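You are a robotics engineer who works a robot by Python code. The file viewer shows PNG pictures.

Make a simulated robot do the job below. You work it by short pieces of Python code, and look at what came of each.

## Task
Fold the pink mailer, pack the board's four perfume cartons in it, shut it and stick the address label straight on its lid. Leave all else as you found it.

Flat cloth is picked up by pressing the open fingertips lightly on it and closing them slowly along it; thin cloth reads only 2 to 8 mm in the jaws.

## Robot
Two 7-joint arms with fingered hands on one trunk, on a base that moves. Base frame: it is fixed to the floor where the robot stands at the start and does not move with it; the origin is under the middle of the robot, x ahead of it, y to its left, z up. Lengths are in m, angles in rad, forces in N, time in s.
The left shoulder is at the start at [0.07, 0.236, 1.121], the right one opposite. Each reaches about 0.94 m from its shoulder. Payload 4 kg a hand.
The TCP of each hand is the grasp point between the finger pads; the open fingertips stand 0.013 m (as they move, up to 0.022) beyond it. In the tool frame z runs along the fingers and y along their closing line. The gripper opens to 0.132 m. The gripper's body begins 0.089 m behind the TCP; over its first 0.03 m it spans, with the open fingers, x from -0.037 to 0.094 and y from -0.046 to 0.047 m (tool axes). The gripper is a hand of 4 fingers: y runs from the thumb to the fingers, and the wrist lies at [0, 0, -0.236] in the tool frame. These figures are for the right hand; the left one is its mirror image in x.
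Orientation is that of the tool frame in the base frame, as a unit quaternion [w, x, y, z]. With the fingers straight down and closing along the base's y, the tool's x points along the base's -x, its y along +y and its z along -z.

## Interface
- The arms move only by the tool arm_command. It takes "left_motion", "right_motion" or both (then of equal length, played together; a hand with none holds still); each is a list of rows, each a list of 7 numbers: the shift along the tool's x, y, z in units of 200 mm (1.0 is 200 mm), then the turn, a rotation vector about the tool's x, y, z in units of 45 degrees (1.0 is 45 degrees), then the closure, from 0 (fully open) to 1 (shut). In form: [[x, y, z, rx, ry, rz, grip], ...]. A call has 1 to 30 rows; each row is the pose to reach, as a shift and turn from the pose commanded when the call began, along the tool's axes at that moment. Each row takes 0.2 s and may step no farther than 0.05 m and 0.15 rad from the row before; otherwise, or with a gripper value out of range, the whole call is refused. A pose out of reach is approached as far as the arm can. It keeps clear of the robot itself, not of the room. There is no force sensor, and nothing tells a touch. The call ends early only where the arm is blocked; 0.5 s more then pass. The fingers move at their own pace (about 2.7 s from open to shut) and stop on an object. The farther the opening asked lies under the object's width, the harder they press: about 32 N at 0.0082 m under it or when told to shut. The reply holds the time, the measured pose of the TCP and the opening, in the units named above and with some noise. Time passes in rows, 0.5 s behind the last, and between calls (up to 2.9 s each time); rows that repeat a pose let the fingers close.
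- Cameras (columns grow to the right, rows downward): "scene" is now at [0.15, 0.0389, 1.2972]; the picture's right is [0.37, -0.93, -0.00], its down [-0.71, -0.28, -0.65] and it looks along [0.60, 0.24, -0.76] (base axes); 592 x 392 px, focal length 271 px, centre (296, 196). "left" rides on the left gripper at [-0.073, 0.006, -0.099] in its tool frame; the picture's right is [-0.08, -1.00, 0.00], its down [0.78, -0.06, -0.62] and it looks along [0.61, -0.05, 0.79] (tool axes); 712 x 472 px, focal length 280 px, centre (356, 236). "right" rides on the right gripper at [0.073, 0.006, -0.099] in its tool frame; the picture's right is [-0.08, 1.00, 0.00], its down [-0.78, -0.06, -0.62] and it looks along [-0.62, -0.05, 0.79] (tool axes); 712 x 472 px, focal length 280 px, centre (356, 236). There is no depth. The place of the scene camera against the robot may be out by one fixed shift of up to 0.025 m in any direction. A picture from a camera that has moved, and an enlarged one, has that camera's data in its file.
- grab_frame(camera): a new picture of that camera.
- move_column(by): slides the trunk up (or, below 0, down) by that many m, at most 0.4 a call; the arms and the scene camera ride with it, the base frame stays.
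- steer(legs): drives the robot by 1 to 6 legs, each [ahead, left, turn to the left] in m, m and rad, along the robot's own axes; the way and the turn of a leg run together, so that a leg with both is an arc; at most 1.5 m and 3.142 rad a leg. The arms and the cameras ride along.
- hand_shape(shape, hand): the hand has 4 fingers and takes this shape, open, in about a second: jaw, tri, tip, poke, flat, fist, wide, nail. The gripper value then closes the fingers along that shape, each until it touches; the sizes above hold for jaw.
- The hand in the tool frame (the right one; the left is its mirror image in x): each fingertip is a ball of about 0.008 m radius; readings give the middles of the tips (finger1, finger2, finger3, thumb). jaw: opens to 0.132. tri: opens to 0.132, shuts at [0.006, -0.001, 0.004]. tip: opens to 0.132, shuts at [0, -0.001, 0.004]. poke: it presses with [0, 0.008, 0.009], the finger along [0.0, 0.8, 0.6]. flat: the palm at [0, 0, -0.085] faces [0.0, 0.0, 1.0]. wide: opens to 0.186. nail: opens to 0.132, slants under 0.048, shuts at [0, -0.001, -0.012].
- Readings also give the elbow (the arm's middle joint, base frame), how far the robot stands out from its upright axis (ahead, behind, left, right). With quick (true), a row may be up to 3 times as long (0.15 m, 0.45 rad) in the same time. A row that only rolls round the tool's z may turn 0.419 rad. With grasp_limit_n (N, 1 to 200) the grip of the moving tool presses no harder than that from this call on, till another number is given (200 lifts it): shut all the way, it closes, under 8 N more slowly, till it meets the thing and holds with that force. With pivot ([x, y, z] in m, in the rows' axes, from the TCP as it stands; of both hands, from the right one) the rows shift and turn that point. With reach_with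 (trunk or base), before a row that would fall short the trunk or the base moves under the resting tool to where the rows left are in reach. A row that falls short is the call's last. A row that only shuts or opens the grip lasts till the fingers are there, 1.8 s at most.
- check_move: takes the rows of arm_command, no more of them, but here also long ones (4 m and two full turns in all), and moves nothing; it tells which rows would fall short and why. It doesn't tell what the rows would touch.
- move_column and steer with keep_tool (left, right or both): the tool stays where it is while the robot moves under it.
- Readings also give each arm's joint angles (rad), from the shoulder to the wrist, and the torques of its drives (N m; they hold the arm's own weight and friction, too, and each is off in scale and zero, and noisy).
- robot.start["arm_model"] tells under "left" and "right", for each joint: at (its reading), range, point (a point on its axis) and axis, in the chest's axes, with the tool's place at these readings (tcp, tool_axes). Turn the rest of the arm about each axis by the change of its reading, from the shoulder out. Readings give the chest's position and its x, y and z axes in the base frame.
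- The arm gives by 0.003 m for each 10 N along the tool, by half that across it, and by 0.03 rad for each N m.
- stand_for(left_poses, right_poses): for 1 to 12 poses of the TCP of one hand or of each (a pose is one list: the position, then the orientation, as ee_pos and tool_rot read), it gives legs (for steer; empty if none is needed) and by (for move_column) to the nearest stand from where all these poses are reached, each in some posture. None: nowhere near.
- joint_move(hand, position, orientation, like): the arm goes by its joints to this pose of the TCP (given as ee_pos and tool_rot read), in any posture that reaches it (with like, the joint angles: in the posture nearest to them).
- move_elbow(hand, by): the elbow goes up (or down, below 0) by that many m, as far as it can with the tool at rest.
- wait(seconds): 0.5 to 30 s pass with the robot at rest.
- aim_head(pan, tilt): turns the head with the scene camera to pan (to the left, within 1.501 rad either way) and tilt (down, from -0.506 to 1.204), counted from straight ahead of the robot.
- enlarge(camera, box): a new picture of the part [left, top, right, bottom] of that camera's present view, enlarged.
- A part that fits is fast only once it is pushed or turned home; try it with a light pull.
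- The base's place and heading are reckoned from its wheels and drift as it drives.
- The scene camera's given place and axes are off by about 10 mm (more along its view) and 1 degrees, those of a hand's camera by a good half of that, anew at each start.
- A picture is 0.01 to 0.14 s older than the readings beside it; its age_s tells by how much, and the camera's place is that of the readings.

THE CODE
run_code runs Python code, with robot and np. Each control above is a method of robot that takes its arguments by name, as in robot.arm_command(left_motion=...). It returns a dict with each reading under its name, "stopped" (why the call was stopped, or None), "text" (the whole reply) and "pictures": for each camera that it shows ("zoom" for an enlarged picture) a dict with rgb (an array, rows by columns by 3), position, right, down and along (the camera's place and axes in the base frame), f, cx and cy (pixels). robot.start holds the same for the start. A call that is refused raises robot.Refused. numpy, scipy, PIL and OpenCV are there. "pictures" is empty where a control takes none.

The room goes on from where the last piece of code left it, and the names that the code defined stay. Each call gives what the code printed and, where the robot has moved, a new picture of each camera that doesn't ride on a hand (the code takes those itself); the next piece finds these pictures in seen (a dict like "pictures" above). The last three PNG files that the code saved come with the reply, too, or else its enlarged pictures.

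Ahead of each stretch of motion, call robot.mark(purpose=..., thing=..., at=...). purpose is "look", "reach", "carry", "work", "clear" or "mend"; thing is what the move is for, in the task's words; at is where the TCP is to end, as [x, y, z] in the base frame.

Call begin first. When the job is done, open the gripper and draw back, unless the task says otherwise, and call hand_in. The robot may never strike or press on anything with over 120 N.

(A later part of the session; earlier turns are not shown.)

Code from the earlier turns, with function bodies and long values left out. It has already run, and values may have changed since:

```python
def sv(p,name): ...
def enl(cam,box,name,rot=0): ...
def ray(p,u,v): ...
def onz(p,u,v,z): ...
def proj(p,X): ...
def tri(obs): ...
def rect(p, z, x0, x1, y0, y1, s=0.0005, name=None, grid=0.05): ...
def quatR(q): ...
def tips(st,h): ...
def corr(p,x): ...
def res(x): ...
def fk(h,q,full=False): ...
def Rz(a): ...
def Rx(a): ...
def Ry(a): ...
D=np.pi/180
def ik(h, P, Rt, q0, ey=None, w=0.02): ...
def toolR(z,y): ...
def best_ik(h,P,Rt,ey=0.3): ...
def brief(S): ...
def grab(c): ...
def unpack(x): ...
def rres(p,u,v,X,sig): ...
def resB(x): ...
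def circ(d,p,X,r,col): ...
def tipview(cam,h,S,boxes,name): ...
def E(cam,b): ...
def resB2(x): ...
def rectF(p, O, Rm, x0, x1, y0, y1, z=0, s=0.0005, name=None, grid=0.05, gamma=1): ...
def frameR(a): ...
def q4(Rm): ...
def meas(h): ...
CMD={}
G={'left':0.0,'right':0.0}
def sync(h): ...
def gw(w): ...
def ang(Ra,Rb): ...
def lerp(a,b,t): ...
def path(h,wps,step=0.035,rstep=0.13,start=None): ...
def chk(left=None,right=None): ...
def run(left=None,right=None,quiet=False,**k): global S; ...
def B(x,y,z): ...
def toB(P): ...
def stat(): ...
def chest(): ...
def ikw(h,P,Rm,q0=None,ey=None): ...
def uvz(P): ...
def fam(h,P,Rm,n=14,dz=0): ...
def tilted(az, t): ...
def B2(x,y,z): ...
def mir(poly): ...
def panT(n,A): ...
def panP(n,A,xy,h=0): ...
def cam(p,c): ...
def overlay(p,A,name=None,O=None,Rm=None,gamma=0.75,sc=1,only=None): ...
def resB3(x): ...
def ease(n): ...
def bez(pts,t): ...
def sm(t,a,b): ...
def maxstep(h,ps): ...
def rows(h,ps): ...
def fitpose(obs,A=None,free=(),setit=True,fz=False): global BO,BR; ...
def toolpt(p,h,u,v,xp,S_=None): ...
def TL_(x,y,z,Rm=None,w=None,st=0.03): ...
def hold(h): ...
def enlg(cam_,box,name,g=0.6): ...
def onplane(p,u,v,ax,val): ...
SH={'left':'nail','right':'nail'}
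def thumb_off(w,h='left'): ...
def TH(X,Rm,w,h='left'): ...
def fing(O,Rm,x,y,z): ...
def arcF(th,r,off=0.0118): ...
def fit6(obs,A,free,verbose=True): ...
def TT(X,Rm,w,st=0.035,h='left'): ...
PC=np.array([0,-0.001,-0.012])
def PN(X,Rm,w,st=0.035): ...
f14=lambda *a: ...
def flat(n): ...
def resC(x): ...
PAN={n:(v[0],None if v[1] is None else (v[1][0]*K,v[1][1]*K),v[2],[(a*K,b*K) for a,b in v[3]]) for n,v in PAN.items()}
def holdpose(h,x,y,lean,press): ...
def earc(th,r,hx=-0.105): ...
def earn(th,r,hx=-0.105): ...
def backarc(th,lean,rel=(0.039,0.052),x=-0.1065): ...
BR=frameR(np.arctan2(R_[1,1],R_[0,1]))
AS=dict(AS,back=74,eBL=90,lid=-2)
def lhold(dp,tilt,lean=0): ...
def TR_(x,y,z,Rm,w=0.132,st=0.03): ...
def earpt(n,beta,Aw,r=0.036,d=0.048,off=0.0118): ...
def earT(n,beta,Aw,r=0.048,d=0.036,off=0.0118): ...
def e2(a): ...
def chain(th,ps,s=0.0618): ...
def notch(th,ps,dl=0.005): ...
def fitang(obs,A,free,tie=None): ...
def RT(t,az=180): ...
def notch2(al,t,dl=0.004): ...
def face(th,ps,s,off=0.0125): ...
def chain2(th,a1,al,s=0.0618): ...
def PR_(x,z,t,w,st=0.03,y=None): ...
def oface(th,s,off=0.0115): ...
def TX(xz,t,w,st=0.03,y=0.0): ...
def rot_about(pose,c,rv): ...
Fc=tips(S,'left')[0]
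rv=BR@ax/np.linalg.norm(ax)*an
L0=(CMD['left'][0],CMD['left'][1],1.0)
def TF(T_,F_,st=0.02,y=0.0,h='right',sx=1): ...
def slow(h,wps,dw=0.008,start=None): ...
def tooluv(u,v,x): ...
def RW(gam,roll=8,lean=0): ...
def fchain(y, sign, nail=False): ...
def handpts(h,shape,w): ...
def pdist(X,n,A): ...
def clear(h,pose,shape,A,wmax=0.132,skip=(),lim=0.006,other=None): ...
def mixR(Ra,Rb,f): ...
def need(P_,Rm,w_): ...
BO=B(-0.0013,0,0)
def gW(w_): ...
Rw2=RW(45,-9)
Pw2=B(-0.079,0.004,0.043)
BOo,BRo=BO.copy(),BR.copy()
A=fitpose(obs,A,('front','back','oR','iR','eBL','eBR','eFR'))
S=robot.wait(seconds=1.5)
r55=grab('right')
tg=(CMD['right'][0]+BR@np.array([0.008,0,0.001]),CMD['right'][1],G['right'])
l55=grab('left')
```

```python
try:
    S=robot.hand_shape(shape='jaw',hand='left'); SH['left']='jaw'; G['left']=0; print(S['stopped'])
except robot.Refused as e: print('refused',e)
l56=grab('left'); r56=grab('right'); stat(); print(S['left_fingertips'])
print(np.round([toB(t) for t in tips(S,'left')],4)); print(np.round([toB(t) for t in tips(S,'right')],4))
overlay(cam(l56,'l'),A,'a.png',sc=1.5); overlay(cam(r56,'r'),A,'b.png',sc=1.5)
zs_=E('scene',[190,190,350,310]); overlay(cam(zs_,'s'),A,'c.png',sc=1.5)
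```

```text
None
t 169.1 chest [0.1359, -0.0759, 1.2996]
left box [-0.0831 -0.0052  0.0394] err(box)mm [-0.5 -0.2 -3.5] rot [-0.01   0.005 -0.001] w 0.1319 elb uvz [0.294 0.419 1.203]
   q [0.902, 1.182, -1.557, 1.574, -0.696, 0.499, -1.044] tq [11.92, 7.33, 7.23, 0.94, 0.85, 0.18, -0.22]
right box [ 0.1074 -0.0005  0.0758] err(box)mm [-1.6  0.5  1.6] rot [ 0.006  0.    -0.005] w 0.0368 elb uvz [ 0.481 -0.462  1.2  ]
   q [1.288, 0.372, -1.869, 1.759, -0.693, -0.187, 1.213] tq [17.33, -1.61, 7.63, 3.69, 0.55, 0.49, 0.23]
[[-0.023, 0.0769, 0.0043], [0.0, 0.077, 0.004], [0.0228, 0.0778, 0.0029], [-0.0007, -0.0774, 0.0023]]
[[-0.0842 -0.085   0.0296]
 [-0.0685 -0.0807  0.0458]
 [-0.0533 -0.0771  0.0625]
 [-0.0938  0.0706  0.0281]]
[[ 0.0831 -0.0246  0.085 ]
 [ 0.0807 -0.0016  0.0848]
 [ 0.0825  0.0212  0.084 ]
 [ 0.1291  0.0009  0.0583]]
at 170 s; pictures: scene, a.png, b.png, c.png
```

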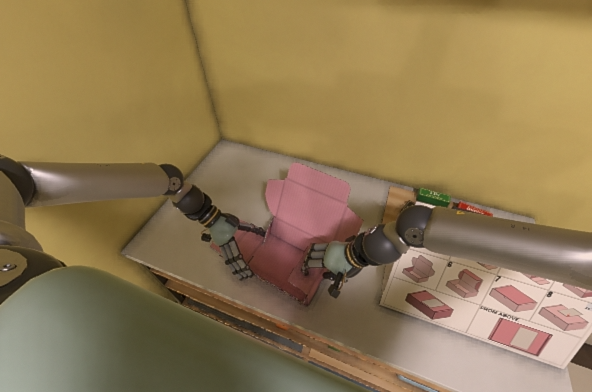

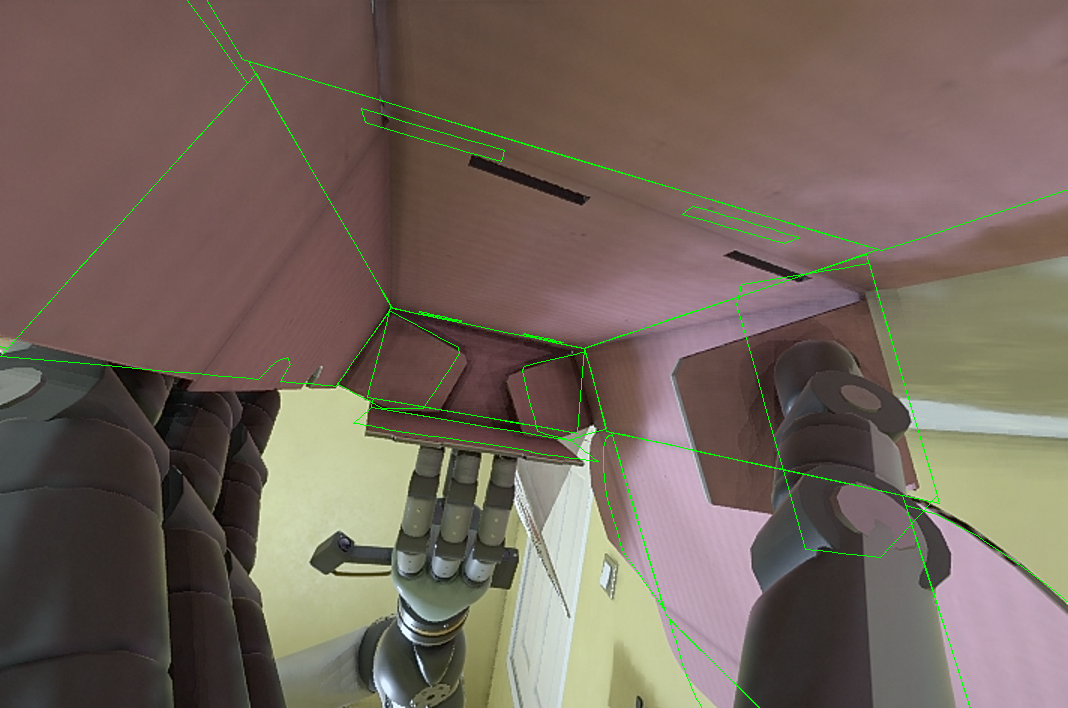

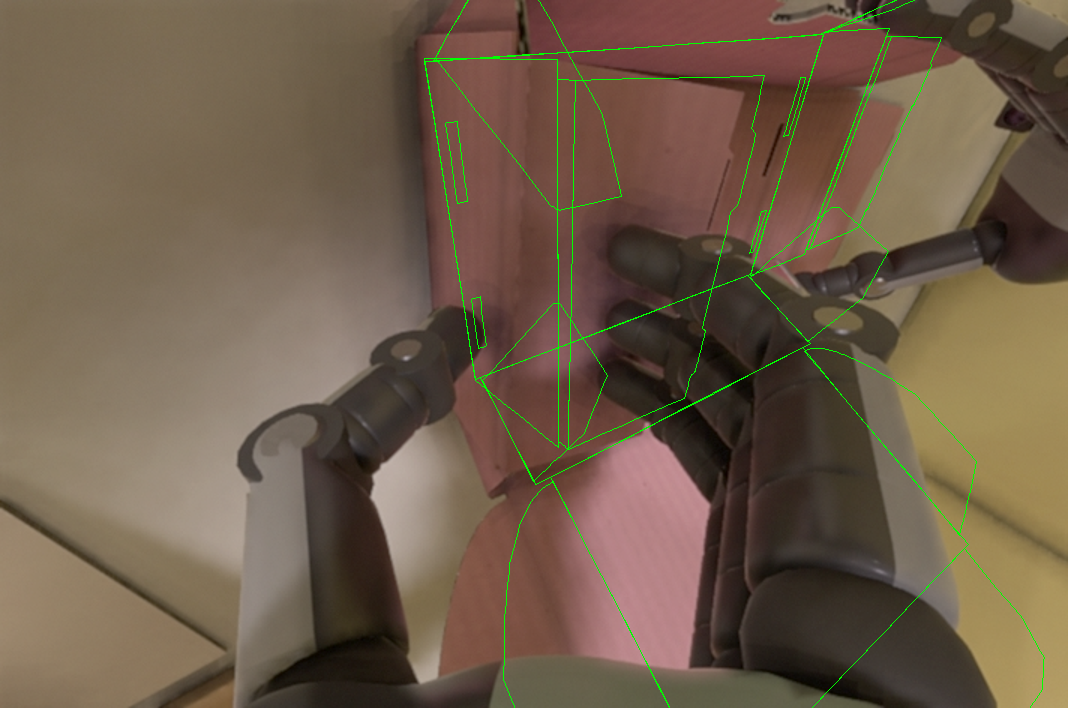

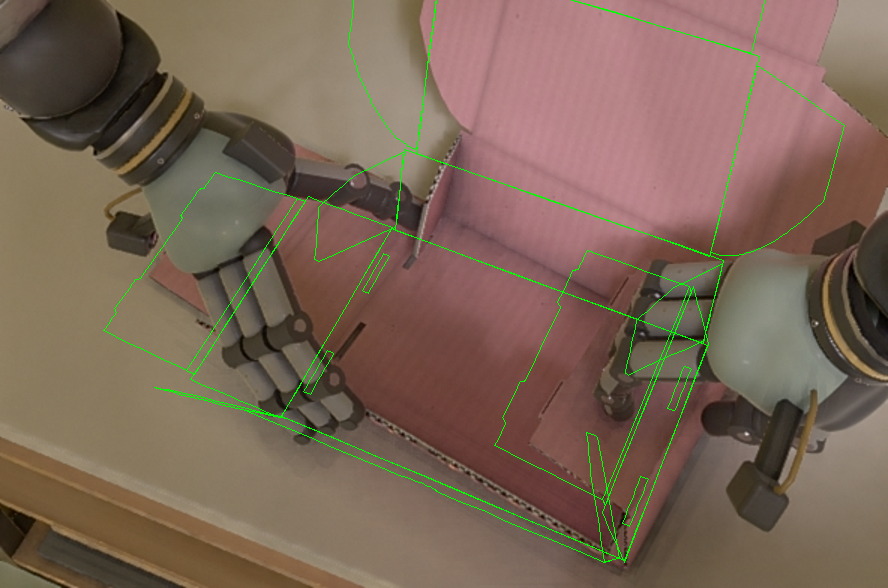

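```python
cl=cam(l56,'l'); cr=cam(r56,'r'); cs=cam(zs_,'s'); k=1.5
obs=[('sFL',cl,529/k,180/k),('sBL',cl,767/k,266/k),('wFR',cl,337/k,388/k),(('eFR',(0.169,-0.1127)),cl,437/k,412/k),(('eFR',(0.168,-0.0725)),cl,466/k,360/k),(('eBR',(0.168,0.0725)),cl,507/k,380/k),('iFR',cl,365/k,434/k),('iBR',cl,583/k,464/k),('eBL1',cl,709/k,503/k),(('eBL',(-0.168,0.0725)),cl,676/k,366/k),('iFR',cr,743/k,92/k),(('oR',(0.170,-0.0697)),cr,519/k,31/k),('cFR',cr,418/k,36/k),(('back',(0.1048,0.130)),cr,492/k,497/k),('sFL',cr,773/k,150/k),(('back',(-0.1048,0.130)),cl,918/k,488/k)]
A.update(eBL=100,eFL=20)
A=fitpose(obs,A,('front','back','oR','iR','eBL','eBR','eFR'))
overlay(cl,A,'a.png',sc=1.5); overlay(cr,A,'b.png',sc=1.5); overlay(cs,A,'c.png',sc=1.5)
print(np.round([toB(t) for t in tips(S,'left')],4)); print(np.round([toB(t) for t in tips(S,'right')],4))
print(np.round(panP('eFR',A,PAN['eFR'][3]),4)); print(np.round(panP('eBR',A,PAN['eBR'][3]),4)); print(panP('iR',A,[(0.176,0),(0.2377,0)]))
```

```text
pose uvz [0.534 0.059 0.753] yaw rel table -8.7 shift(box) [10.3  8.2 -0. ] {'front': 71.6, 'back': 61.0, 'oR': 92.6, 'iR': 78.7, 'eBL': 101.2, 'eBR': 106.9, 'eFR': 91.9} res mm [0.4 0.3 1.8 1.2 1.2 1.3 0.4 0.4 0.8 1.2 1.3 1.6 1.8 0.9 1.1 1.2]
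[[-0.0825 -0.1041  0.0297]
 [-0.0673 -0.0978  0.0458]
 [-0.0527 -0.0924  0.0625]
 [-0.111   0.0492  0.0281]]
[[ 0.0762 -0.0237  0.085 ]
 [ 0.0711 -0.0011  0.0849]
 [ 0.0701  0.0217  0.084 ]
 [ 0.1188  0.0072  0.0584]]
[[ 0.1048 -0.0695  0.0023]
 [ 0.1027 -0.0114  0.0217]
 [ 0.1026 -0.0095  0.0254]
 [ 0.1026 -0.0217  0.062 ]
 [ 0.1034 -0.0492  0.0664]
 [ 0.1048 -0.0877  0.0572]]
[[0.1048 0.0699 0.0022]
 [0.087  0.0186 0.0306]
 [0.0861 0.0176 0.0346]
 [0.0861 0.0363 0.0683]
 [0.0933 0.0632 0.0681]
 [0.1048 0.0979 0.0527]]
[[0.1045 0.     0.0681]
 [0.0435 0.     0.0775]]
at 170 s; pictures: a.png, b.png, c.png
```

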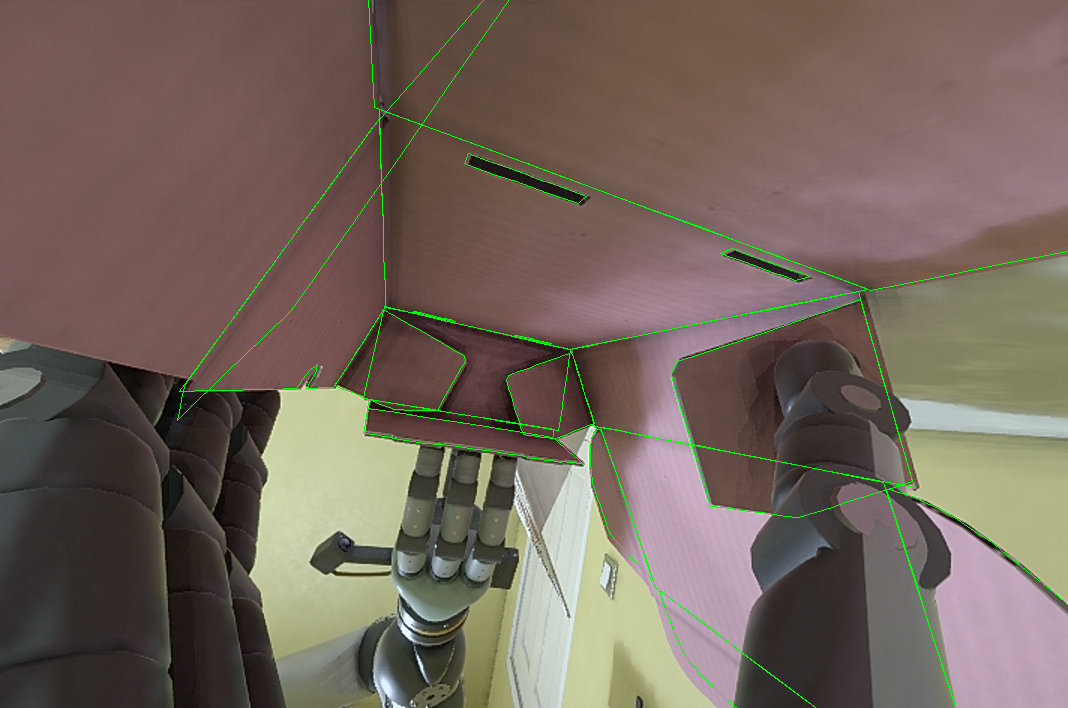

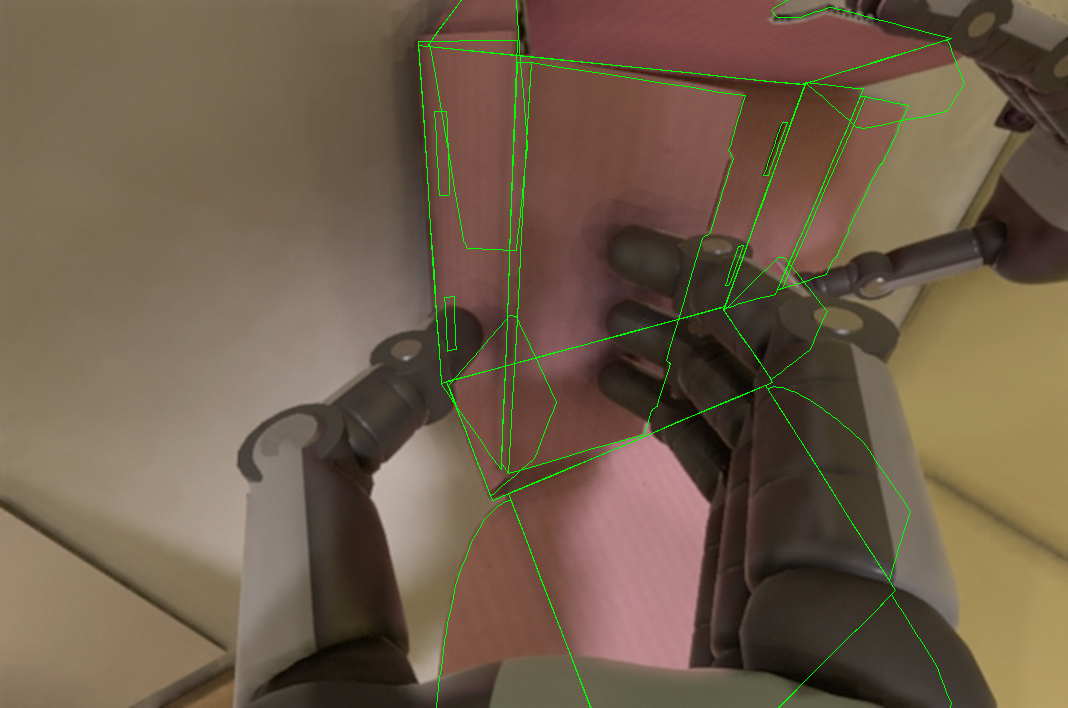

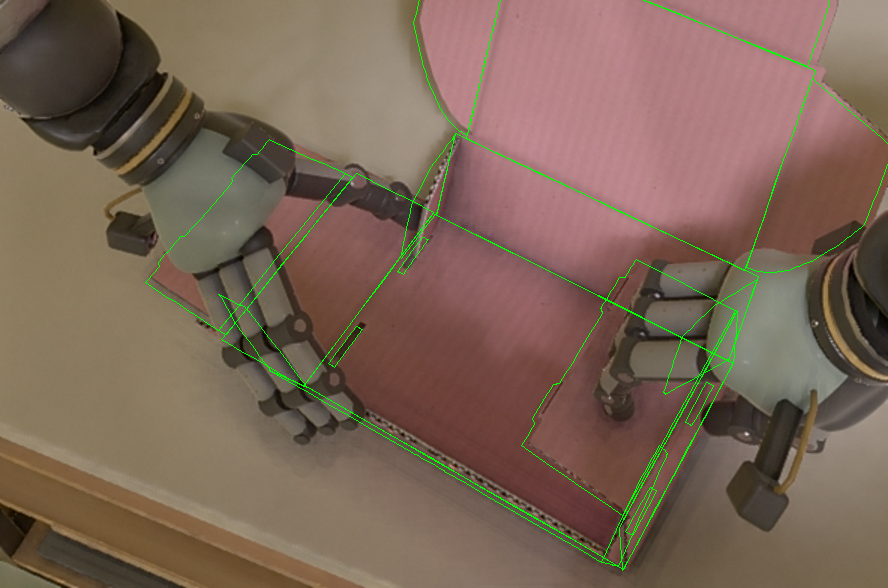

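```python
AS.update(front=68,back=61,eBL=68,eFL=-5); A.update(front=68,eBL=68,eFL=-5)
BO_old=BOo+BRo@np.array([0.0013,0,0]); L86=rot_about(L0,Fc,rv)
P86=(L86[0]-BO_old)@BRo; R86=BRo.T@L86[1]
print(np.round(P86+R86@PC,4),np.round(R86,3))
def wallp(ph,al=0.029,no=0.0434): return np.array([0.0687+al*np.cos(ph*D)-no*np.sin(ph*D),al*np.sin(ph*D)+no*np.cos(ph*D)])
print([np.round(wallp(p),4) for p in (61,74,86,88)])
RL=BR@R86; yz=wallp(61)
La=hold('left')[0]
wl=[(La[0]+BR@np.array([-0.035,-0.006,0.035]),La[1],0,0.03),(La[0]+BR@np.array([-0.06,-0.012,0.08]),mixR(La[1],RL,0.25),0,0.035),(B(-0.135,-0.005,0.13),mixR(La[1],RL,0.7),0,0.035),(B(-0.122,0.015,0.11),RL,0,0.035)]
pl_=path('left',wl); oth=('right',(*meas('right'),G['right']),'jaw',0.132)
for p in pl_: print(np.round(toB(p[0]),3),clear('left',p,'jaw',A,other=oth))
w2=[PN(B(-0.118,yz[0]-0.018,yz[1]+0.04),RL,0.075,0.03),PN(B(-0.114,yz[0]-0.005,yz[1]+0.013),RL,0.05,0.02),PN(B(-0.110,yz[0],yz[1]+0.003),RL,0.03,0.02),PN(B(-0.107,yz[0],yz[1]+0.003),RL,0.0,0.02)]
pl2=path('left',w2,start=pl_[-1])
for p in pl2: print(np.round(toB(p[0]),3),round(p[2],2),clear('left',p,'nail',A,other=oth))
t=chk(left=pl_+pl2)
# right: final yaw pose
def RG(f3,az,d,t,st=0.03):
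    Rm=BR@tilted(az,t); w_=d-0.0185
    return (B(*f3)-Rm@np.array([-0.023,w_/2+0.008,0.005]),Rm,gw(w_),st)
for az in (100,110):
    p=RG((0.075,-0.008,0.083),az,0.107,19)
    print(az,np.round(toB(p[0]+p[1]@thumb_off(0.107-0.0185,'right')),3)); t=chk(right=[p[:3]])
    for q,e in fam('right',p[0],p[1],n=28): print('  ',np.round(q,2),np.round(e,3))
```

```text
[-0.108   0.0255  0.0271] [[ 0.002  0.998 -0.067]
 [ 0.888  0.029  0.459]
 [ 0.46  -0.061 -0.886]]
[array([0.0448, 0.0464]), array([0.035 , 0.0398]), array([0.0274, 0.032 ]), array([0.0263, 0.0305])]
[-0.108 -0.028  0.06 ] [('front', 'f1_2', 0), ('eFL', 'f1_2', 0), ('eBL', 'th2', -9)]
[-0.126 -0.031  0.078] [('eBL', 'th2', 3)]
[-0.134 -0.033  0.093] []
[-0.142 -0.035  0.108] []
[-0.151 -0.037  0.123] []
[-0.147 -0.03   0.124] []
[-0.144 -0.024  0.126] []
[-0.141 -0.018  0.127] []
[-0.138 -0.011  0.129] []
[-0.135 -0.005  0.13 ] []
[-0.132 -0.     0.125] []
[-0.129  0.005  0.12 ] []
[-0.125  0.01   0.115] []
[-0.122  0.015  0.11 ] []
[-0.121  0.018  0.103] 0.09 []
[-0.12   0.022  0.096] 0.17 []
[-0.119  0.025  0.089] 0.26 []
[-0.119  0.029  0.083] 0.35 []
[-0.118  0.032  0.076] 0.43 []
[-0.116  0.037  0.067] 0.49 []
[-0.115  0.041  0.058] 0.56 []
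[-0.114  0.045  0.049] 0.62 []
[-0.112  0.048  0.044] 0.7 [('eBL', 'th2', 2)]
[-0.11   0.05   0.039] 0.77 [('eBL', 'th2', -3)]
[-0.109  0.05   0.039] 0.85 [('eBL', 'th2', -9)]
[-0.108  0.05   0.039] 0.92 [('eBL', 'th2', -10)]
[-0.107  0.05   0.039] 1.0 [('eBL', 'th2', -11)]
every row is in reach
left fingertips at the last pose, as now bent (base frame): [[0.495, 0.303, 0.767], [0.515, 0.307, 0.779], [0.535, 0.309, 0.79], [0.476, 0.447, 0.788]]
100 [ 0.07  -0.112  0.049]
right hand would fall short: row 1 (row 1: joint 5, 7 at its end (1 is at the shoulder); short by 0.013 m and 0.279 rad; another posture of the arm reaches the last pose; with reach_with the robot looks for a place from which the rows are in reach)
right fingertips at the last pose, as now bent (base frame): [[0.439, 0.219, 0.828], [0.448, 0.198, 0.828], [0.456, 0.176, 0.828], [0.4, 0.177, 0.811]]
   [ 1.33 -0.28 -1.94  1.61 -1.39 -0.56 -2.8 ] [ 0.476 -0.238  1.21 ]
   [ 0.62 -0.07 -1.69  1.63  1.28 -1.87  0.4 ] [ 0.358 -0.305  1.017]
   [ 0.52 -0.02 -1.56  1.69  0.95 -1.81  0.6 ] [ 0.335 -0.32   1.   ]
   [ 0.45  0.   -1.45  1.73  0.64 -1.77  0.8 ] [ 0.316 -0.33   0.989]
   [ 0.39  0.01 -1.34  1.76  0.32 -1.76  1.  ] [ 0.299 -0.334  0.981]
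   [ 0.33  0.   -1.23  1.76  0.01 -1.75  1.2 ] [ 0.284 -0.332  0.974]
   [ 0.28 -0.03 -1.12  1.76 -0.31 -1.76  1.4 ] [ 0.27  -0.323  0.97 ]
   [ 0.23 -0.07 -1.02  1.73 -0.62 -1.77  1.6 ] [ 0.257 -0.308  0.969]
   [ 0.19 -0.14 -0.91  1.69 -0.94 -1.8   1.8 ] [ 0.246 -0.288  0.969]
   [ 0.15 -0.23 -0.79  1.64 -1.27 -1.87  2.  ] [ 0.233 -0.259  0.974]
110 [ 0.088 -0.111  0.049]
right hand would fall short: row 1 (row 1: joint 5, 7 at its end (1 is at the shoulder); short by 0.007 m and 0.14 rad; another posture of the arm reaches the last pose; with reach_with the robot looks for a place from which the rows are in reach)
right fingertips at the last pose, as now bent (base frame): [[0.434, 0.211, 0.828], [0.446, 0.192, 0.828], [0.458, 0.172, 0.828], [0.403, 0.163, 0.811]]
   [ 1.62 -0.37 -2.2   1.75 -1.03 -0.38 -2.8 ] [ 0.477 -0.211  1.297]
   [ 0.56 -0.01 -1.63  1.72  1.26 -1.81  0.2 ] [ 0.343 -0.326  1.004]
   [ 0.47  0.03 -1.51  1.77  0.94 -1.75  0.4 ] [ 0.32 -0.34  0.99]
   [ 0.4   0.05 -1.4   1.8   0.62 -1.72  0.6 ] [ 0.301 -0.348  0.98 ]
   [ 0.33  0.06 -1.3   1.82  0.31 -1.71  0.8 ] [ 0.284 -0.351  0.973]
   [ 0.28  0.05 -1.19  1.83 -0.   -1.7   1.  ] [ 0.269 -0.348  0.968]
   [ 0.23  0.02 -1.08  1.82 -0.32 -1.71  1.2 ] [ 0.256 -0.339  0.965]
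   [ 0.19 -0.03 -0.98  1.8  -0.63 -1.72  1.4 ] [ 0.245 -0.324  0.963]
   [ 0.16 -0.09 -0.88  1.77 -0.94 -1.75  1.6 ] [ 0.235 -0.303  0.964]
   [ 0.12 -0.18 -0.77  1.71 -1.27 -1.81  1.8 ] [ 0.224 -0.275  0.967]
at 170 s; pictures: scene
```

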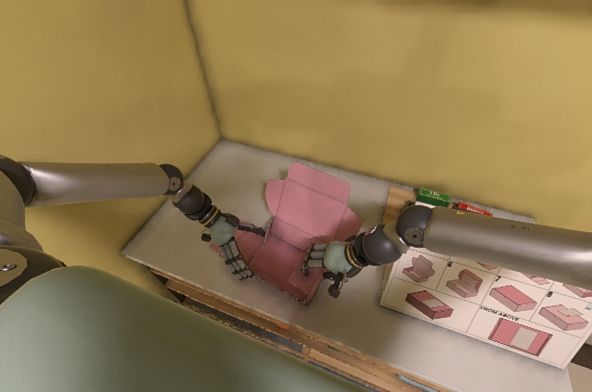

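```python
def RG(f3,az,d,t,ln=0,st=0.03,O=None,Rb=None):
    O=BO if O is None else O; Rb=BR if Rb is None else Rb
    Rm=Rb@Ry(ln*D)@tilted(az,t); w_=d-0.0185
    return (O+Rb@np.array(f3)-Rm@np.array([-0.023,w_/2+0.008,0.005]),Rm,gw(w_),st)
piv=B(0.072,0,0)
for dy in (8.7,16):
    Rb=Rz(dy*D)@BR; O=piv-Rb@np.array([0.072,0,0])
    for az,ln in ((108,10),(108,20),(104,20),(112,20)):
        for f3,t_ in (((0.075,-0.008,0.083),22),((0.078,0.016,0.049),5)):
            p=RG(f3,az,0.107,t_,ln,O=O,Rb=Rb)
            tx=robot.check_move(right_motion=rows('right',[p[:3]]))['text']
            print(dy,az,ln,t_,np.round((p[0]+p[1]@thumb_off(0.107-0.0185,'right')-O)@Rb,3),tx[:110].split('\n')[0])
```

```text
8.7 108 10 22 [ 0.077 -0.11   0.043] every row is in reach
8.7 108 10 5 [ 0.087 -0.093  0.039] every row is in reach
8.7 108 20 22 [ 0.07  -0.11   0.043] every row is in reach
8.7 108 20 5 [ 0.086 -0.093  0.037] every row is in reach
8.7 104 20 22 [ 0.063 -0.11   0.046] every row is in reach
8.7 104 20 5 [ 0.078 -0.093  0.04 ] every row is in reach
8.7 112 20 22 [ 0.077 -0.109  0.041] every row is in reach
8.7 112 20 5 [ 0.093 -0.092  0.035] every row is in reach
16 108 10 22 [ 0.077 -0.11   0.043] every row is in reach
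16 108 10 5 [ 0.087 -0.093  0.039] every row is in reach
16 108 20 22 [ 0.07  -0.11   0.043] every row is in reach
16 108 20 5 [ 0.086 -0.093  0.037] every row is in reach
16 104 20 22 [ 0.063 -0.11   0.046] every row is in reach
16 104 20 5 [ 0.078 -0.093  0.04 ] every row is in reach
16 112 20 22 [ 0.077 -0.109  0.041] every row is in reach
16 112 20 5 [ 0.093 -0.092  0.035] every row is in reach
at 170 s; pictures: scene
```

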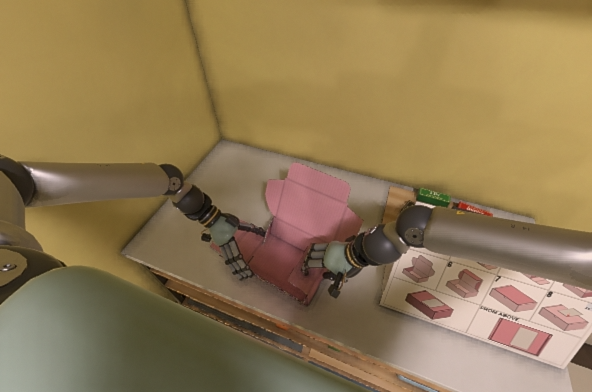

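```python
robot.mark(purpose='mend',thing='back-left ear of the pink mailer',at=list(map(float,pl2[-1][0])))
run(left=pl_,quiet=True)
S=robot.hand_shape(shape='nail',hand='left'); SH['left']='nail'; G['left']=0
l57=grab('left'); r57=grab('right'); stat()
overlay(cam(l57,'l'),A,'a.png',sc=1.5); overlay(cam(r57,'r'),A,'b.png',sc=1.5)
```

```text
t 173.9 chest [0.1372, -0.0774, 1.3004]
left box [-0.1213  0.0159  0.1065] err(box)mm [ 0.7  0.9 -3.5] rot [-0.007  0.004 -0.001] w 0.1319 elb uvz [0.289 0.425 1.219]
   q [0.969, 1.225, -1.461, 2.168, -0.876, -0.754, 0.503] tq [10.84, 7.07, 7.96, 2.86, 0.61, -0.08, -0.03]
right box [0.097  0.0028 0.0757] err(box)mm [-2.1 -0.1  1.4] rot [ 0.004  0.001 -0.004] w 0.0371 elb uvz [ 0.48  -0.463  1.2  ]
   q [1.288, 0.37, -1.871, 1.759, -0.693, -0.187, 1.213] tq [17.54, -0.74, 7.9, 3.5, 0.63, 0.25, 0.28]
at 174 s; pictures: scene, a.png, b.png
```

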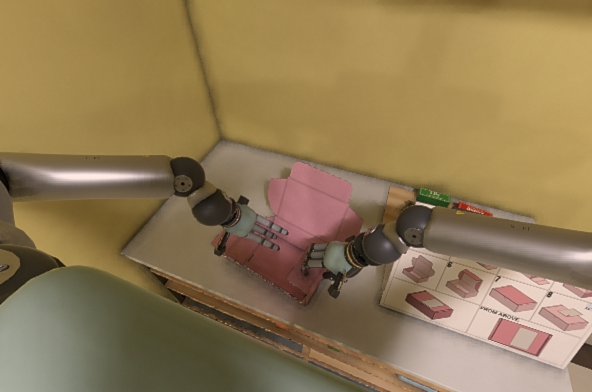

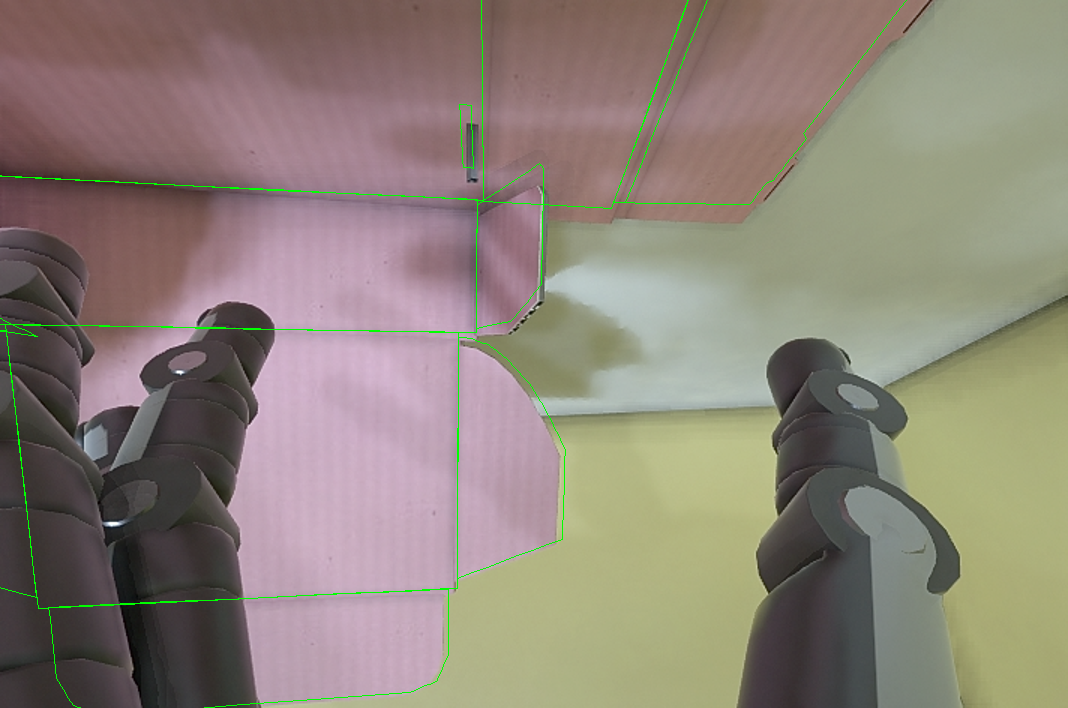

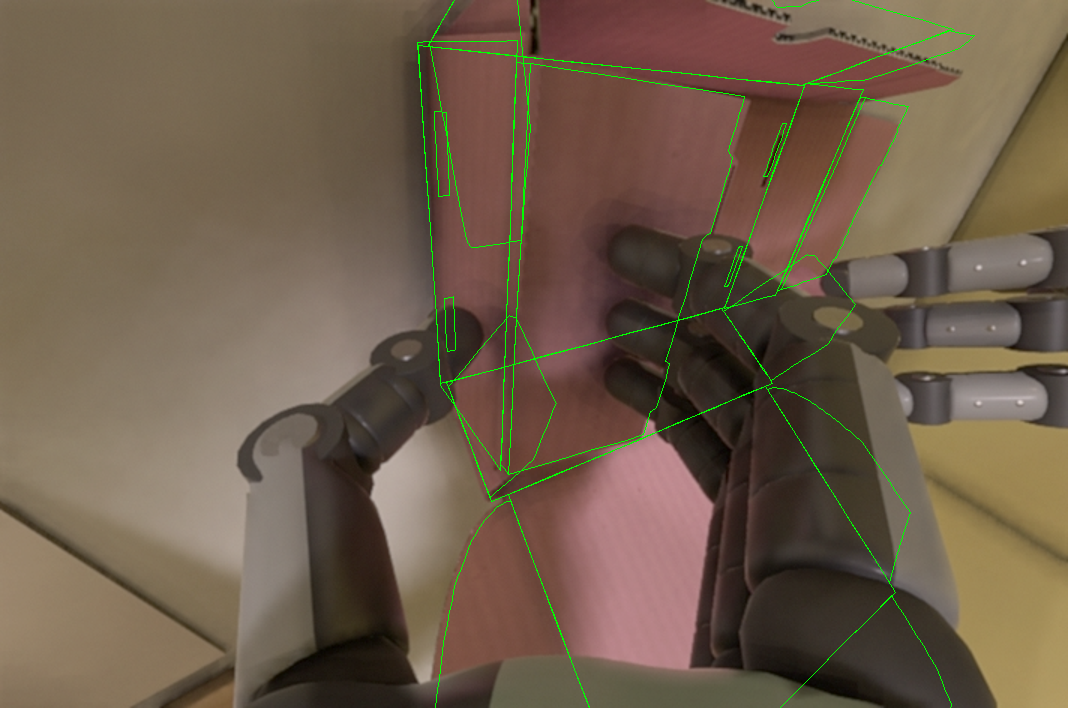

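```python
cl=cam(l57,'l'); cr=cam(r57,'r'); k=1.5
obs=[('sBL',cl,472.5/k,153/k),('iBL',cl,743/k,222/k),(('oL',(-0.170,0.0697)),cl,611/k,222/k),('eBL1',cl,541/k,301/k),(('eBL',(-0.168,0.0725)),cl,541/k,188/k),(('back',(-0.1048,0.130)),cl,477/k,337/k),('lidL',cl,456/k,588/k),('fL',cl,556/k,541/k),('iFR',cr,749/k,99/k),('cFR',cr,431/k,36/k),(('oR',(0.170,-0.0697)),cr,529/k,32/k),(('back',(0.1048,0.130)),cr,489/k,499/k),('sFL',cr,772/k,161/k),('iFL',cr,897/k,121/k),('nR',cr,789/k,18/k),('nL',cr,826/k,32/k)]
A6,O_,R_=fit6(obs[:-2],A,('back','oR','iR','eBL','lid'))
overlay(cl,A6,'a.png',O=O_,Rm=R_,sc=1.5); overlay(cr,A6,'b.png',O=O_,Rm=R_,sc=1.5)
zs_=E('scene',[190,190,350,310]); overlay(cam(zs_,'s'),A6,'c.png',O=O_,Rm=R_,sc=1.5)
```

```text
shift mm [-3.2  2.8 -1.9] rot deg [ 2.1  0.3 -1.6] {'back': 57.4, 'oR': 93.4, 'iR': 75.5, 'eBL': 69.6, 'lid': -0.4} res [0.8 1.  0.5 0.7 0.7 0.4 1.2 1.  1.4 2.1 0.2 0.8 0.5 1.8]
at 174 s; pictures: a.png, b.png, c.png
```

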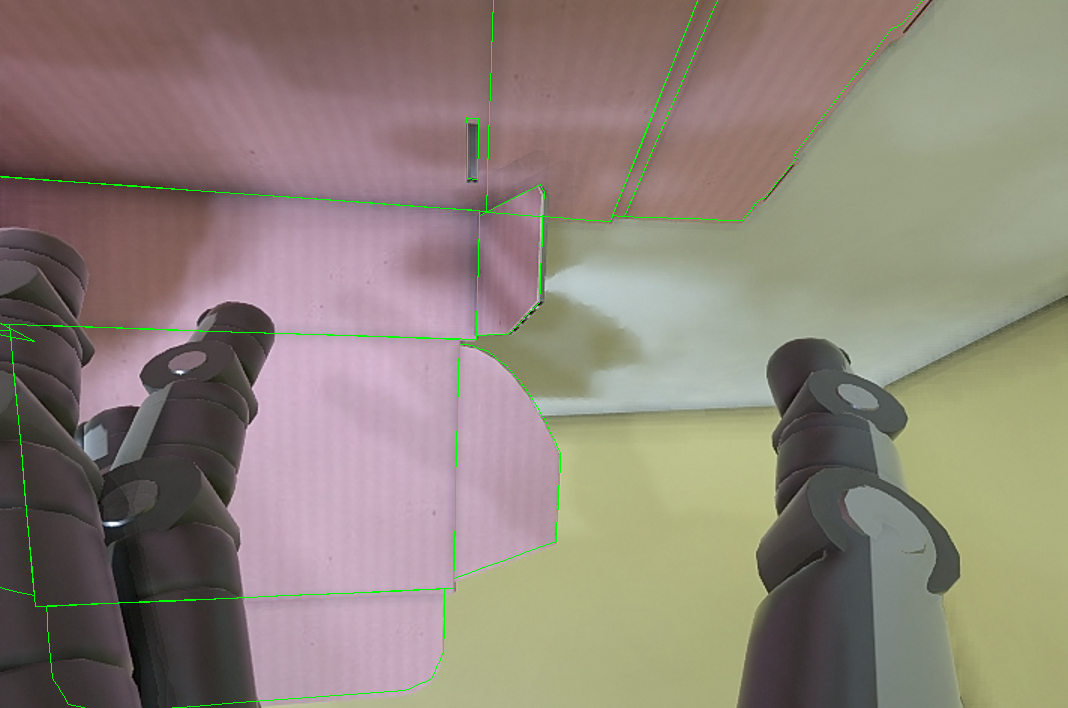

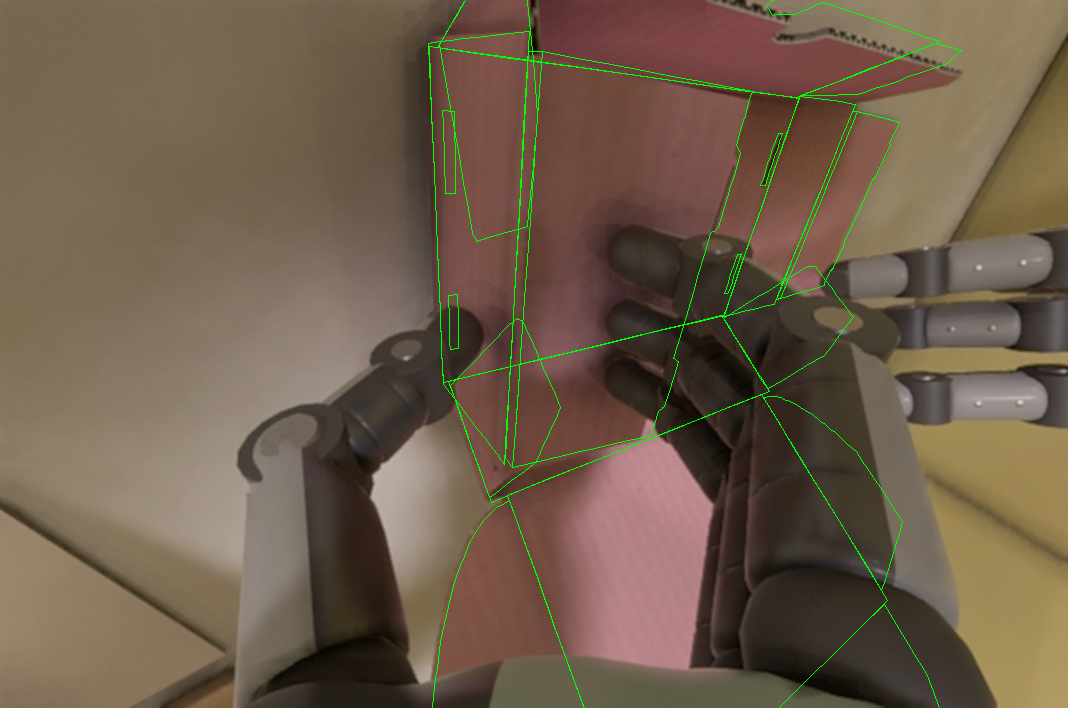

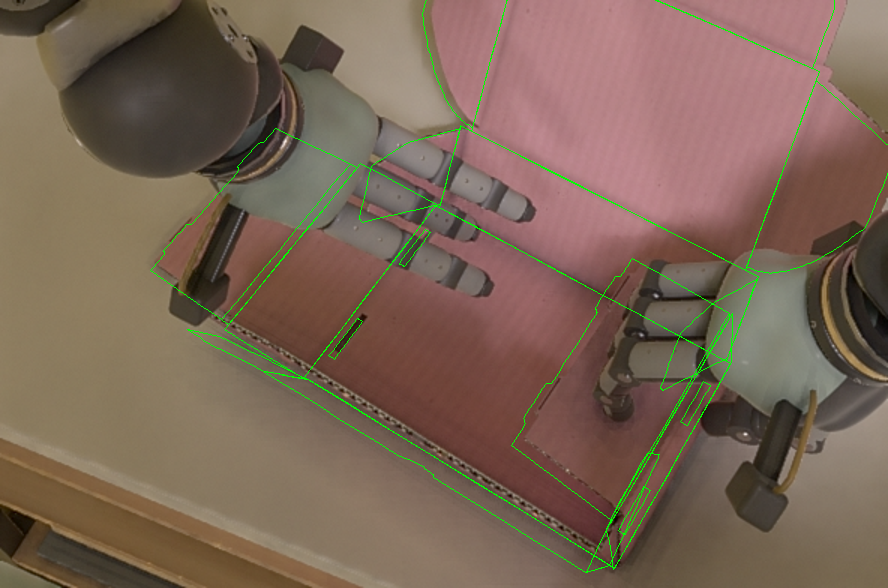

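```python
cs=cam(zs_,'s')
obs2=obs[:-2]+[('nR',cr,778/k,38/k),('nL',cr,822/k,33/k),('wFR',cs,601/k-2,548/k+1),('sFL',cs,348/k-2,337/k+1)]
A=fitpose(obs2,dict(A,front=78),('back','oR','iR','eBL','front'))
overlay(cr,A,'b.png',sc=1.5); overlay(cs,A,'c.png',sc=1.5)
zc=enlg('scene',[275,265,325,310],'a.png',0.6)
print(np.round([toB(t) for t in tips(S,'right')],4))
```

```text
pose uvz [0.537 0.06  0.753] yaw rel table -10.3 shift(box) [-2.1  2.7 -0. ] {'back': 60.6, 'oR': 91.4, 'iR': 79.8, 'eBL': 68.5, 'front': 75.9} res mm [1.2 2.9 2.2 2.  2.3 1.2 1.6 2.  1.4 1.9 1.6 0.6 1.2 3.8 4.2 3.5 0.4 1.2]
[[ 0.0786 -0.0247  0.0849]
 [ 0.0728 -0.0023  0.0847]
 [ 0.0697  0.0205  0.0852]
 [ 0.1203  0.0074  0.0582]]
at 174 s; pictures: b.png, c.png, a.png
```

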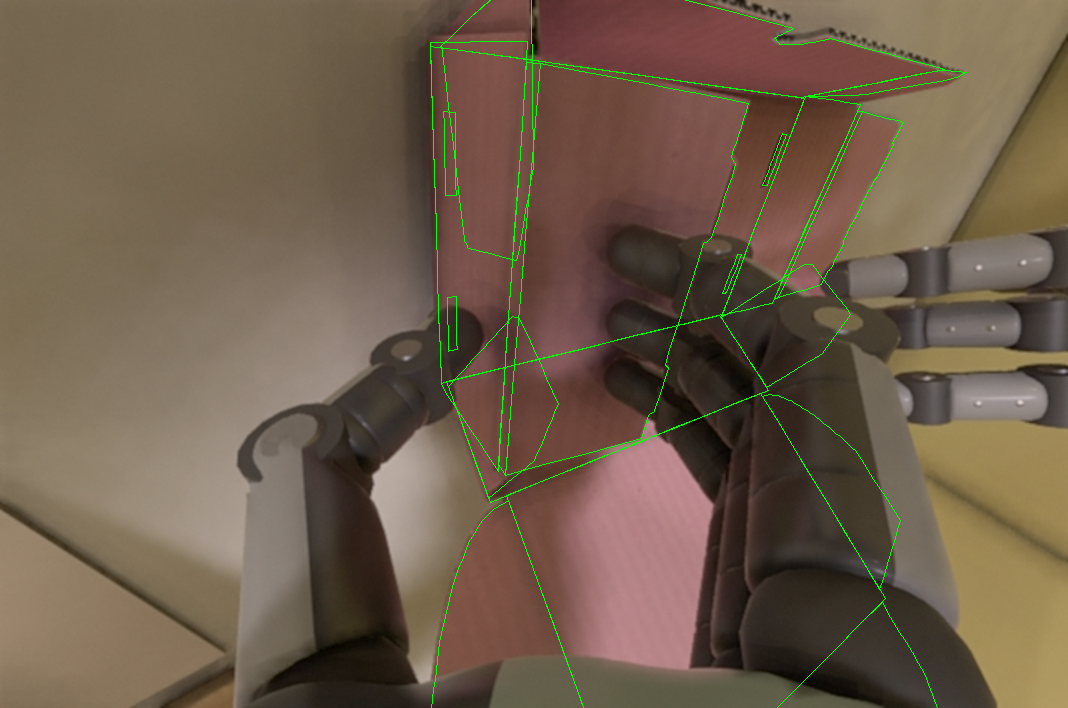

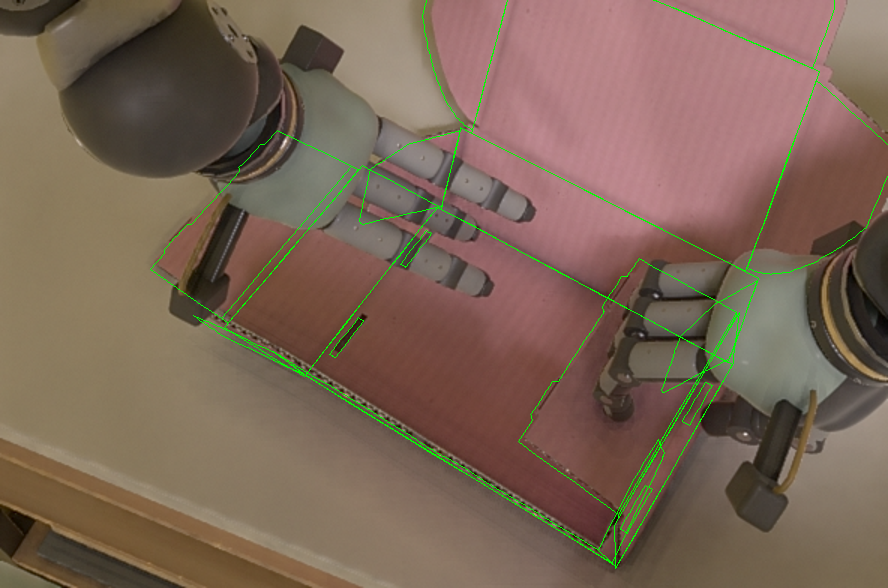

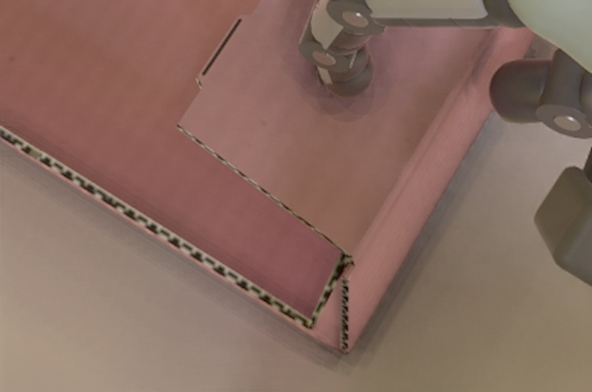

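```python
AS.update(front=75,back=60.5); A.update(front=75)
RL=BR@R86; yz=wallp(60.5)
w2=[PN(B(-0.118,yz[0]-0.018,yz[1]+0.04),RL,0.075,0.03),PN(B(-0.114,yz[0]-0.005,yz[1]+0.013),RL,0.05,0.02),PN(B(-0.111,yz[0],yz[1]+0.003),RL,0.03,0.02),PN(B(-0.107,yz[0],yz[1]+0.003),RL,0.0,0.02)]
pl2=path('left',w2)
robot.mark(purpose='mend',thing='back-left ear of the pink mailer',at=list(map(float,pl2[-1][0])))
run(left=pl2+[pl2[-1]],quiet=True)
l58=grab('left'); r58=grab('right'); stat(); print(np.round([toB(t) for t in tips(S,'left')],4))
A.update(eBL=88)
overlay(cam(l58,'l'),A,'a.png',sc=1.5); overlay(cam(r58,'r'),A,'b.png',sc=1.5)
```

```text
t 177.2 chest [0.1371, -0.0763, 1.2999]
left box [-0.1078  0.0519  0.034 ] err(box)mm [-0.9  1.1 -4.9] rot [-0.004  0.008  0.001] w 0.0087 elb uvz [0.321 0.396 1.182]
   q [0.915, 1.066, -1.541, 1.925, -0.649, -0.747, 0.302] tq [12.56, 6.79, 8.05, 3.65, 0.71, 0.08, -0.01]
right box [0.0993 0.003  0.0757] err(box)mm [-1.9 -0.   1.4] rot [ 0.006  0.001 -0.003] w 0.0373 elb uvz [ 0.477 -0.463  1.198]
   q [1.292, 0.374, -1.868, 1.763, -0.696, -0.185, 1.215] tq [17.82, -0.59, 7.05, 3.09, 0.35, 0.07, 0.38]
[[-0.0039  0.0285  0.0278]
 [-0.1     0.0478  0.0436]
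 [-0.0041  0.069   0.0482]
 [-0.1273  0.0463  0.0463]]
at 177 s; pictures: scene, a.png, b.png
```

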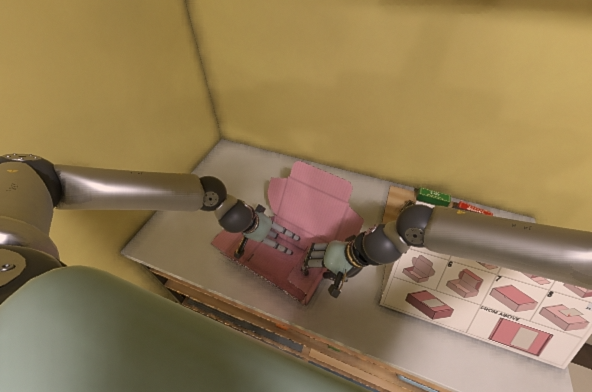

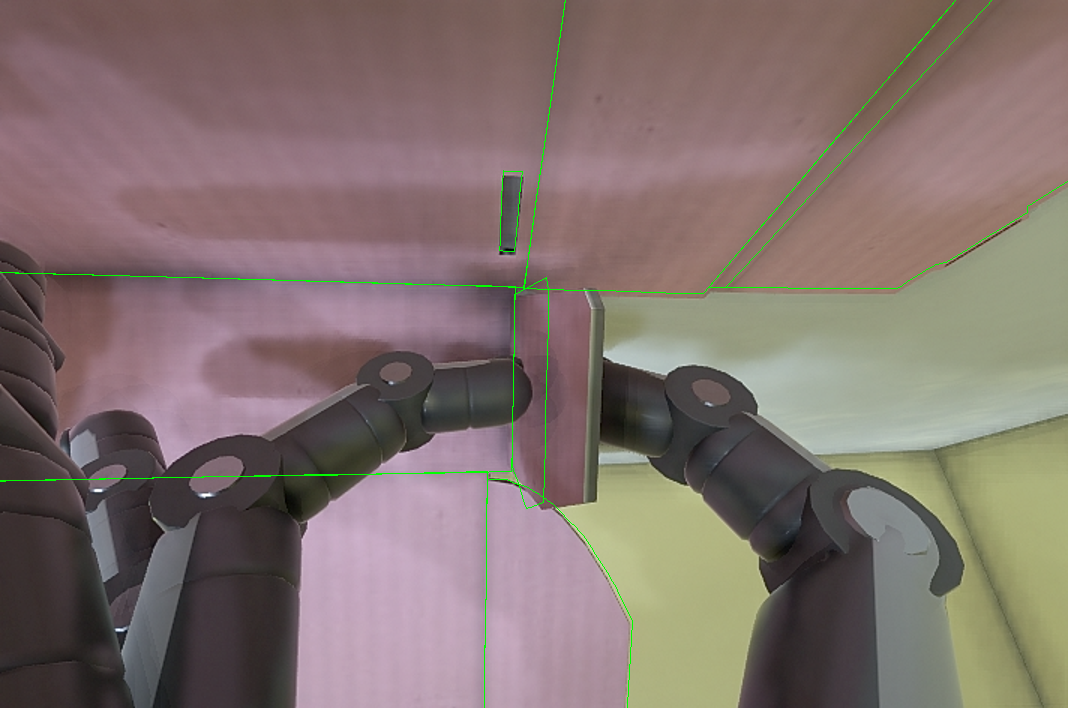

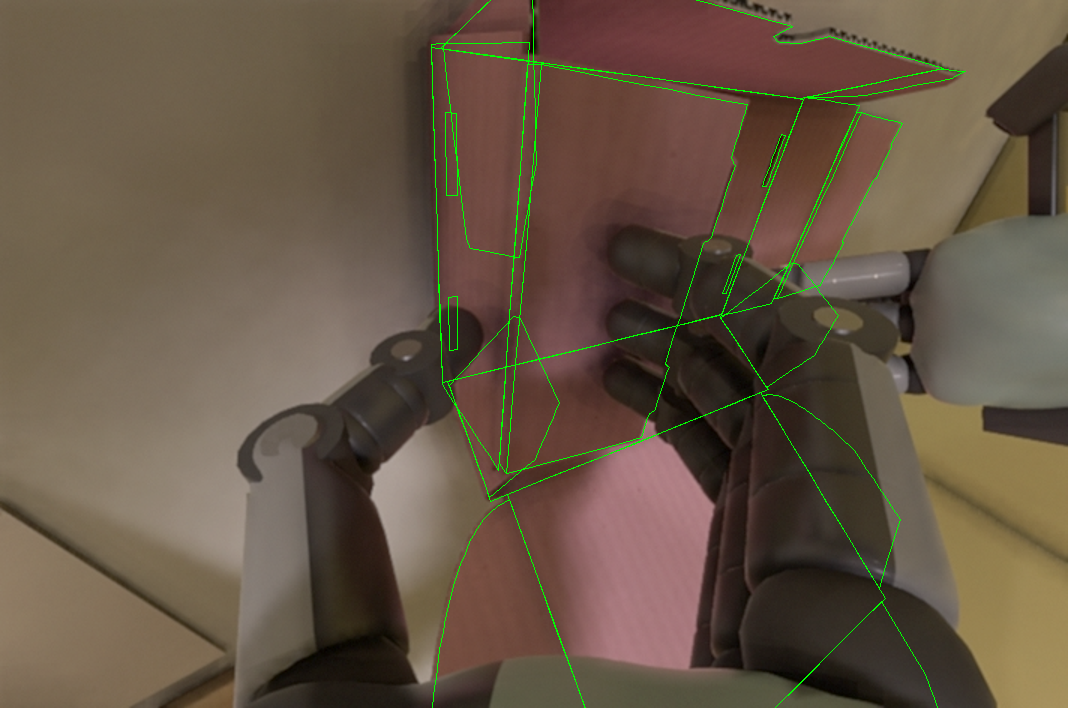

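```python
p=PN(B(-0.112,yz[0]-0.001,yz[1]+0.003),RL,0.0)[:3]
run(left=[p,p,p],quiet=True)
l58=grab('left'); stat(); print(S['left_fingertips']); print(np.round([toB(t) for t in tips(S,'left')],4))
overlay(cam(l58,'l'),A,'a.png',sc=1.5)
```

```text
t 178.8 chest [0.1372, -0.0766, 1.2999]
left box [-0.1102  0.0501  0.0337] err(box)mm [ 1.6  0.3 -5.2] rot [-0.005 -0.001  0.003] w 0.0002 elb uvz [0.318 0.4   1.183]
   q [0.911, 1.077, -1.539, 1.925, -0.637, -0.733, 0.295] tq [12.18, 8.59, 7.99, 2.37, 0.51, -0.54, -0.16]
right box [0.0992 0.0035 0.0763] err(box)mm [-1.9  0.5  2. ] rot [ 0.006  0.003 -0.005] w 0.0368 elb uvz [ 0.477 -0.463  1.198]
   q [1.292, 0.374, -1.868, 1.765, -0.695, -0.187, 1.215] tq [17.76, 0.01, 7.04, 3.15, 0.14, 0.06, 0.21]
[[-0.0235, 0.0887, -0.0011], [0.0004, 0.0029, -0.0111], [0.0232, 0.082, 0.0021], [0.0, -0.0116, -0.0123]]
[[-0.0216  0.0314  0.0187]
 [-0.1066  0.0455  0.0436]
 [-0.0285  0.0742  0.0375]
 [-0.1209  0.0441  0.0453]]
at 179 s; pictures: scene, a.png
```

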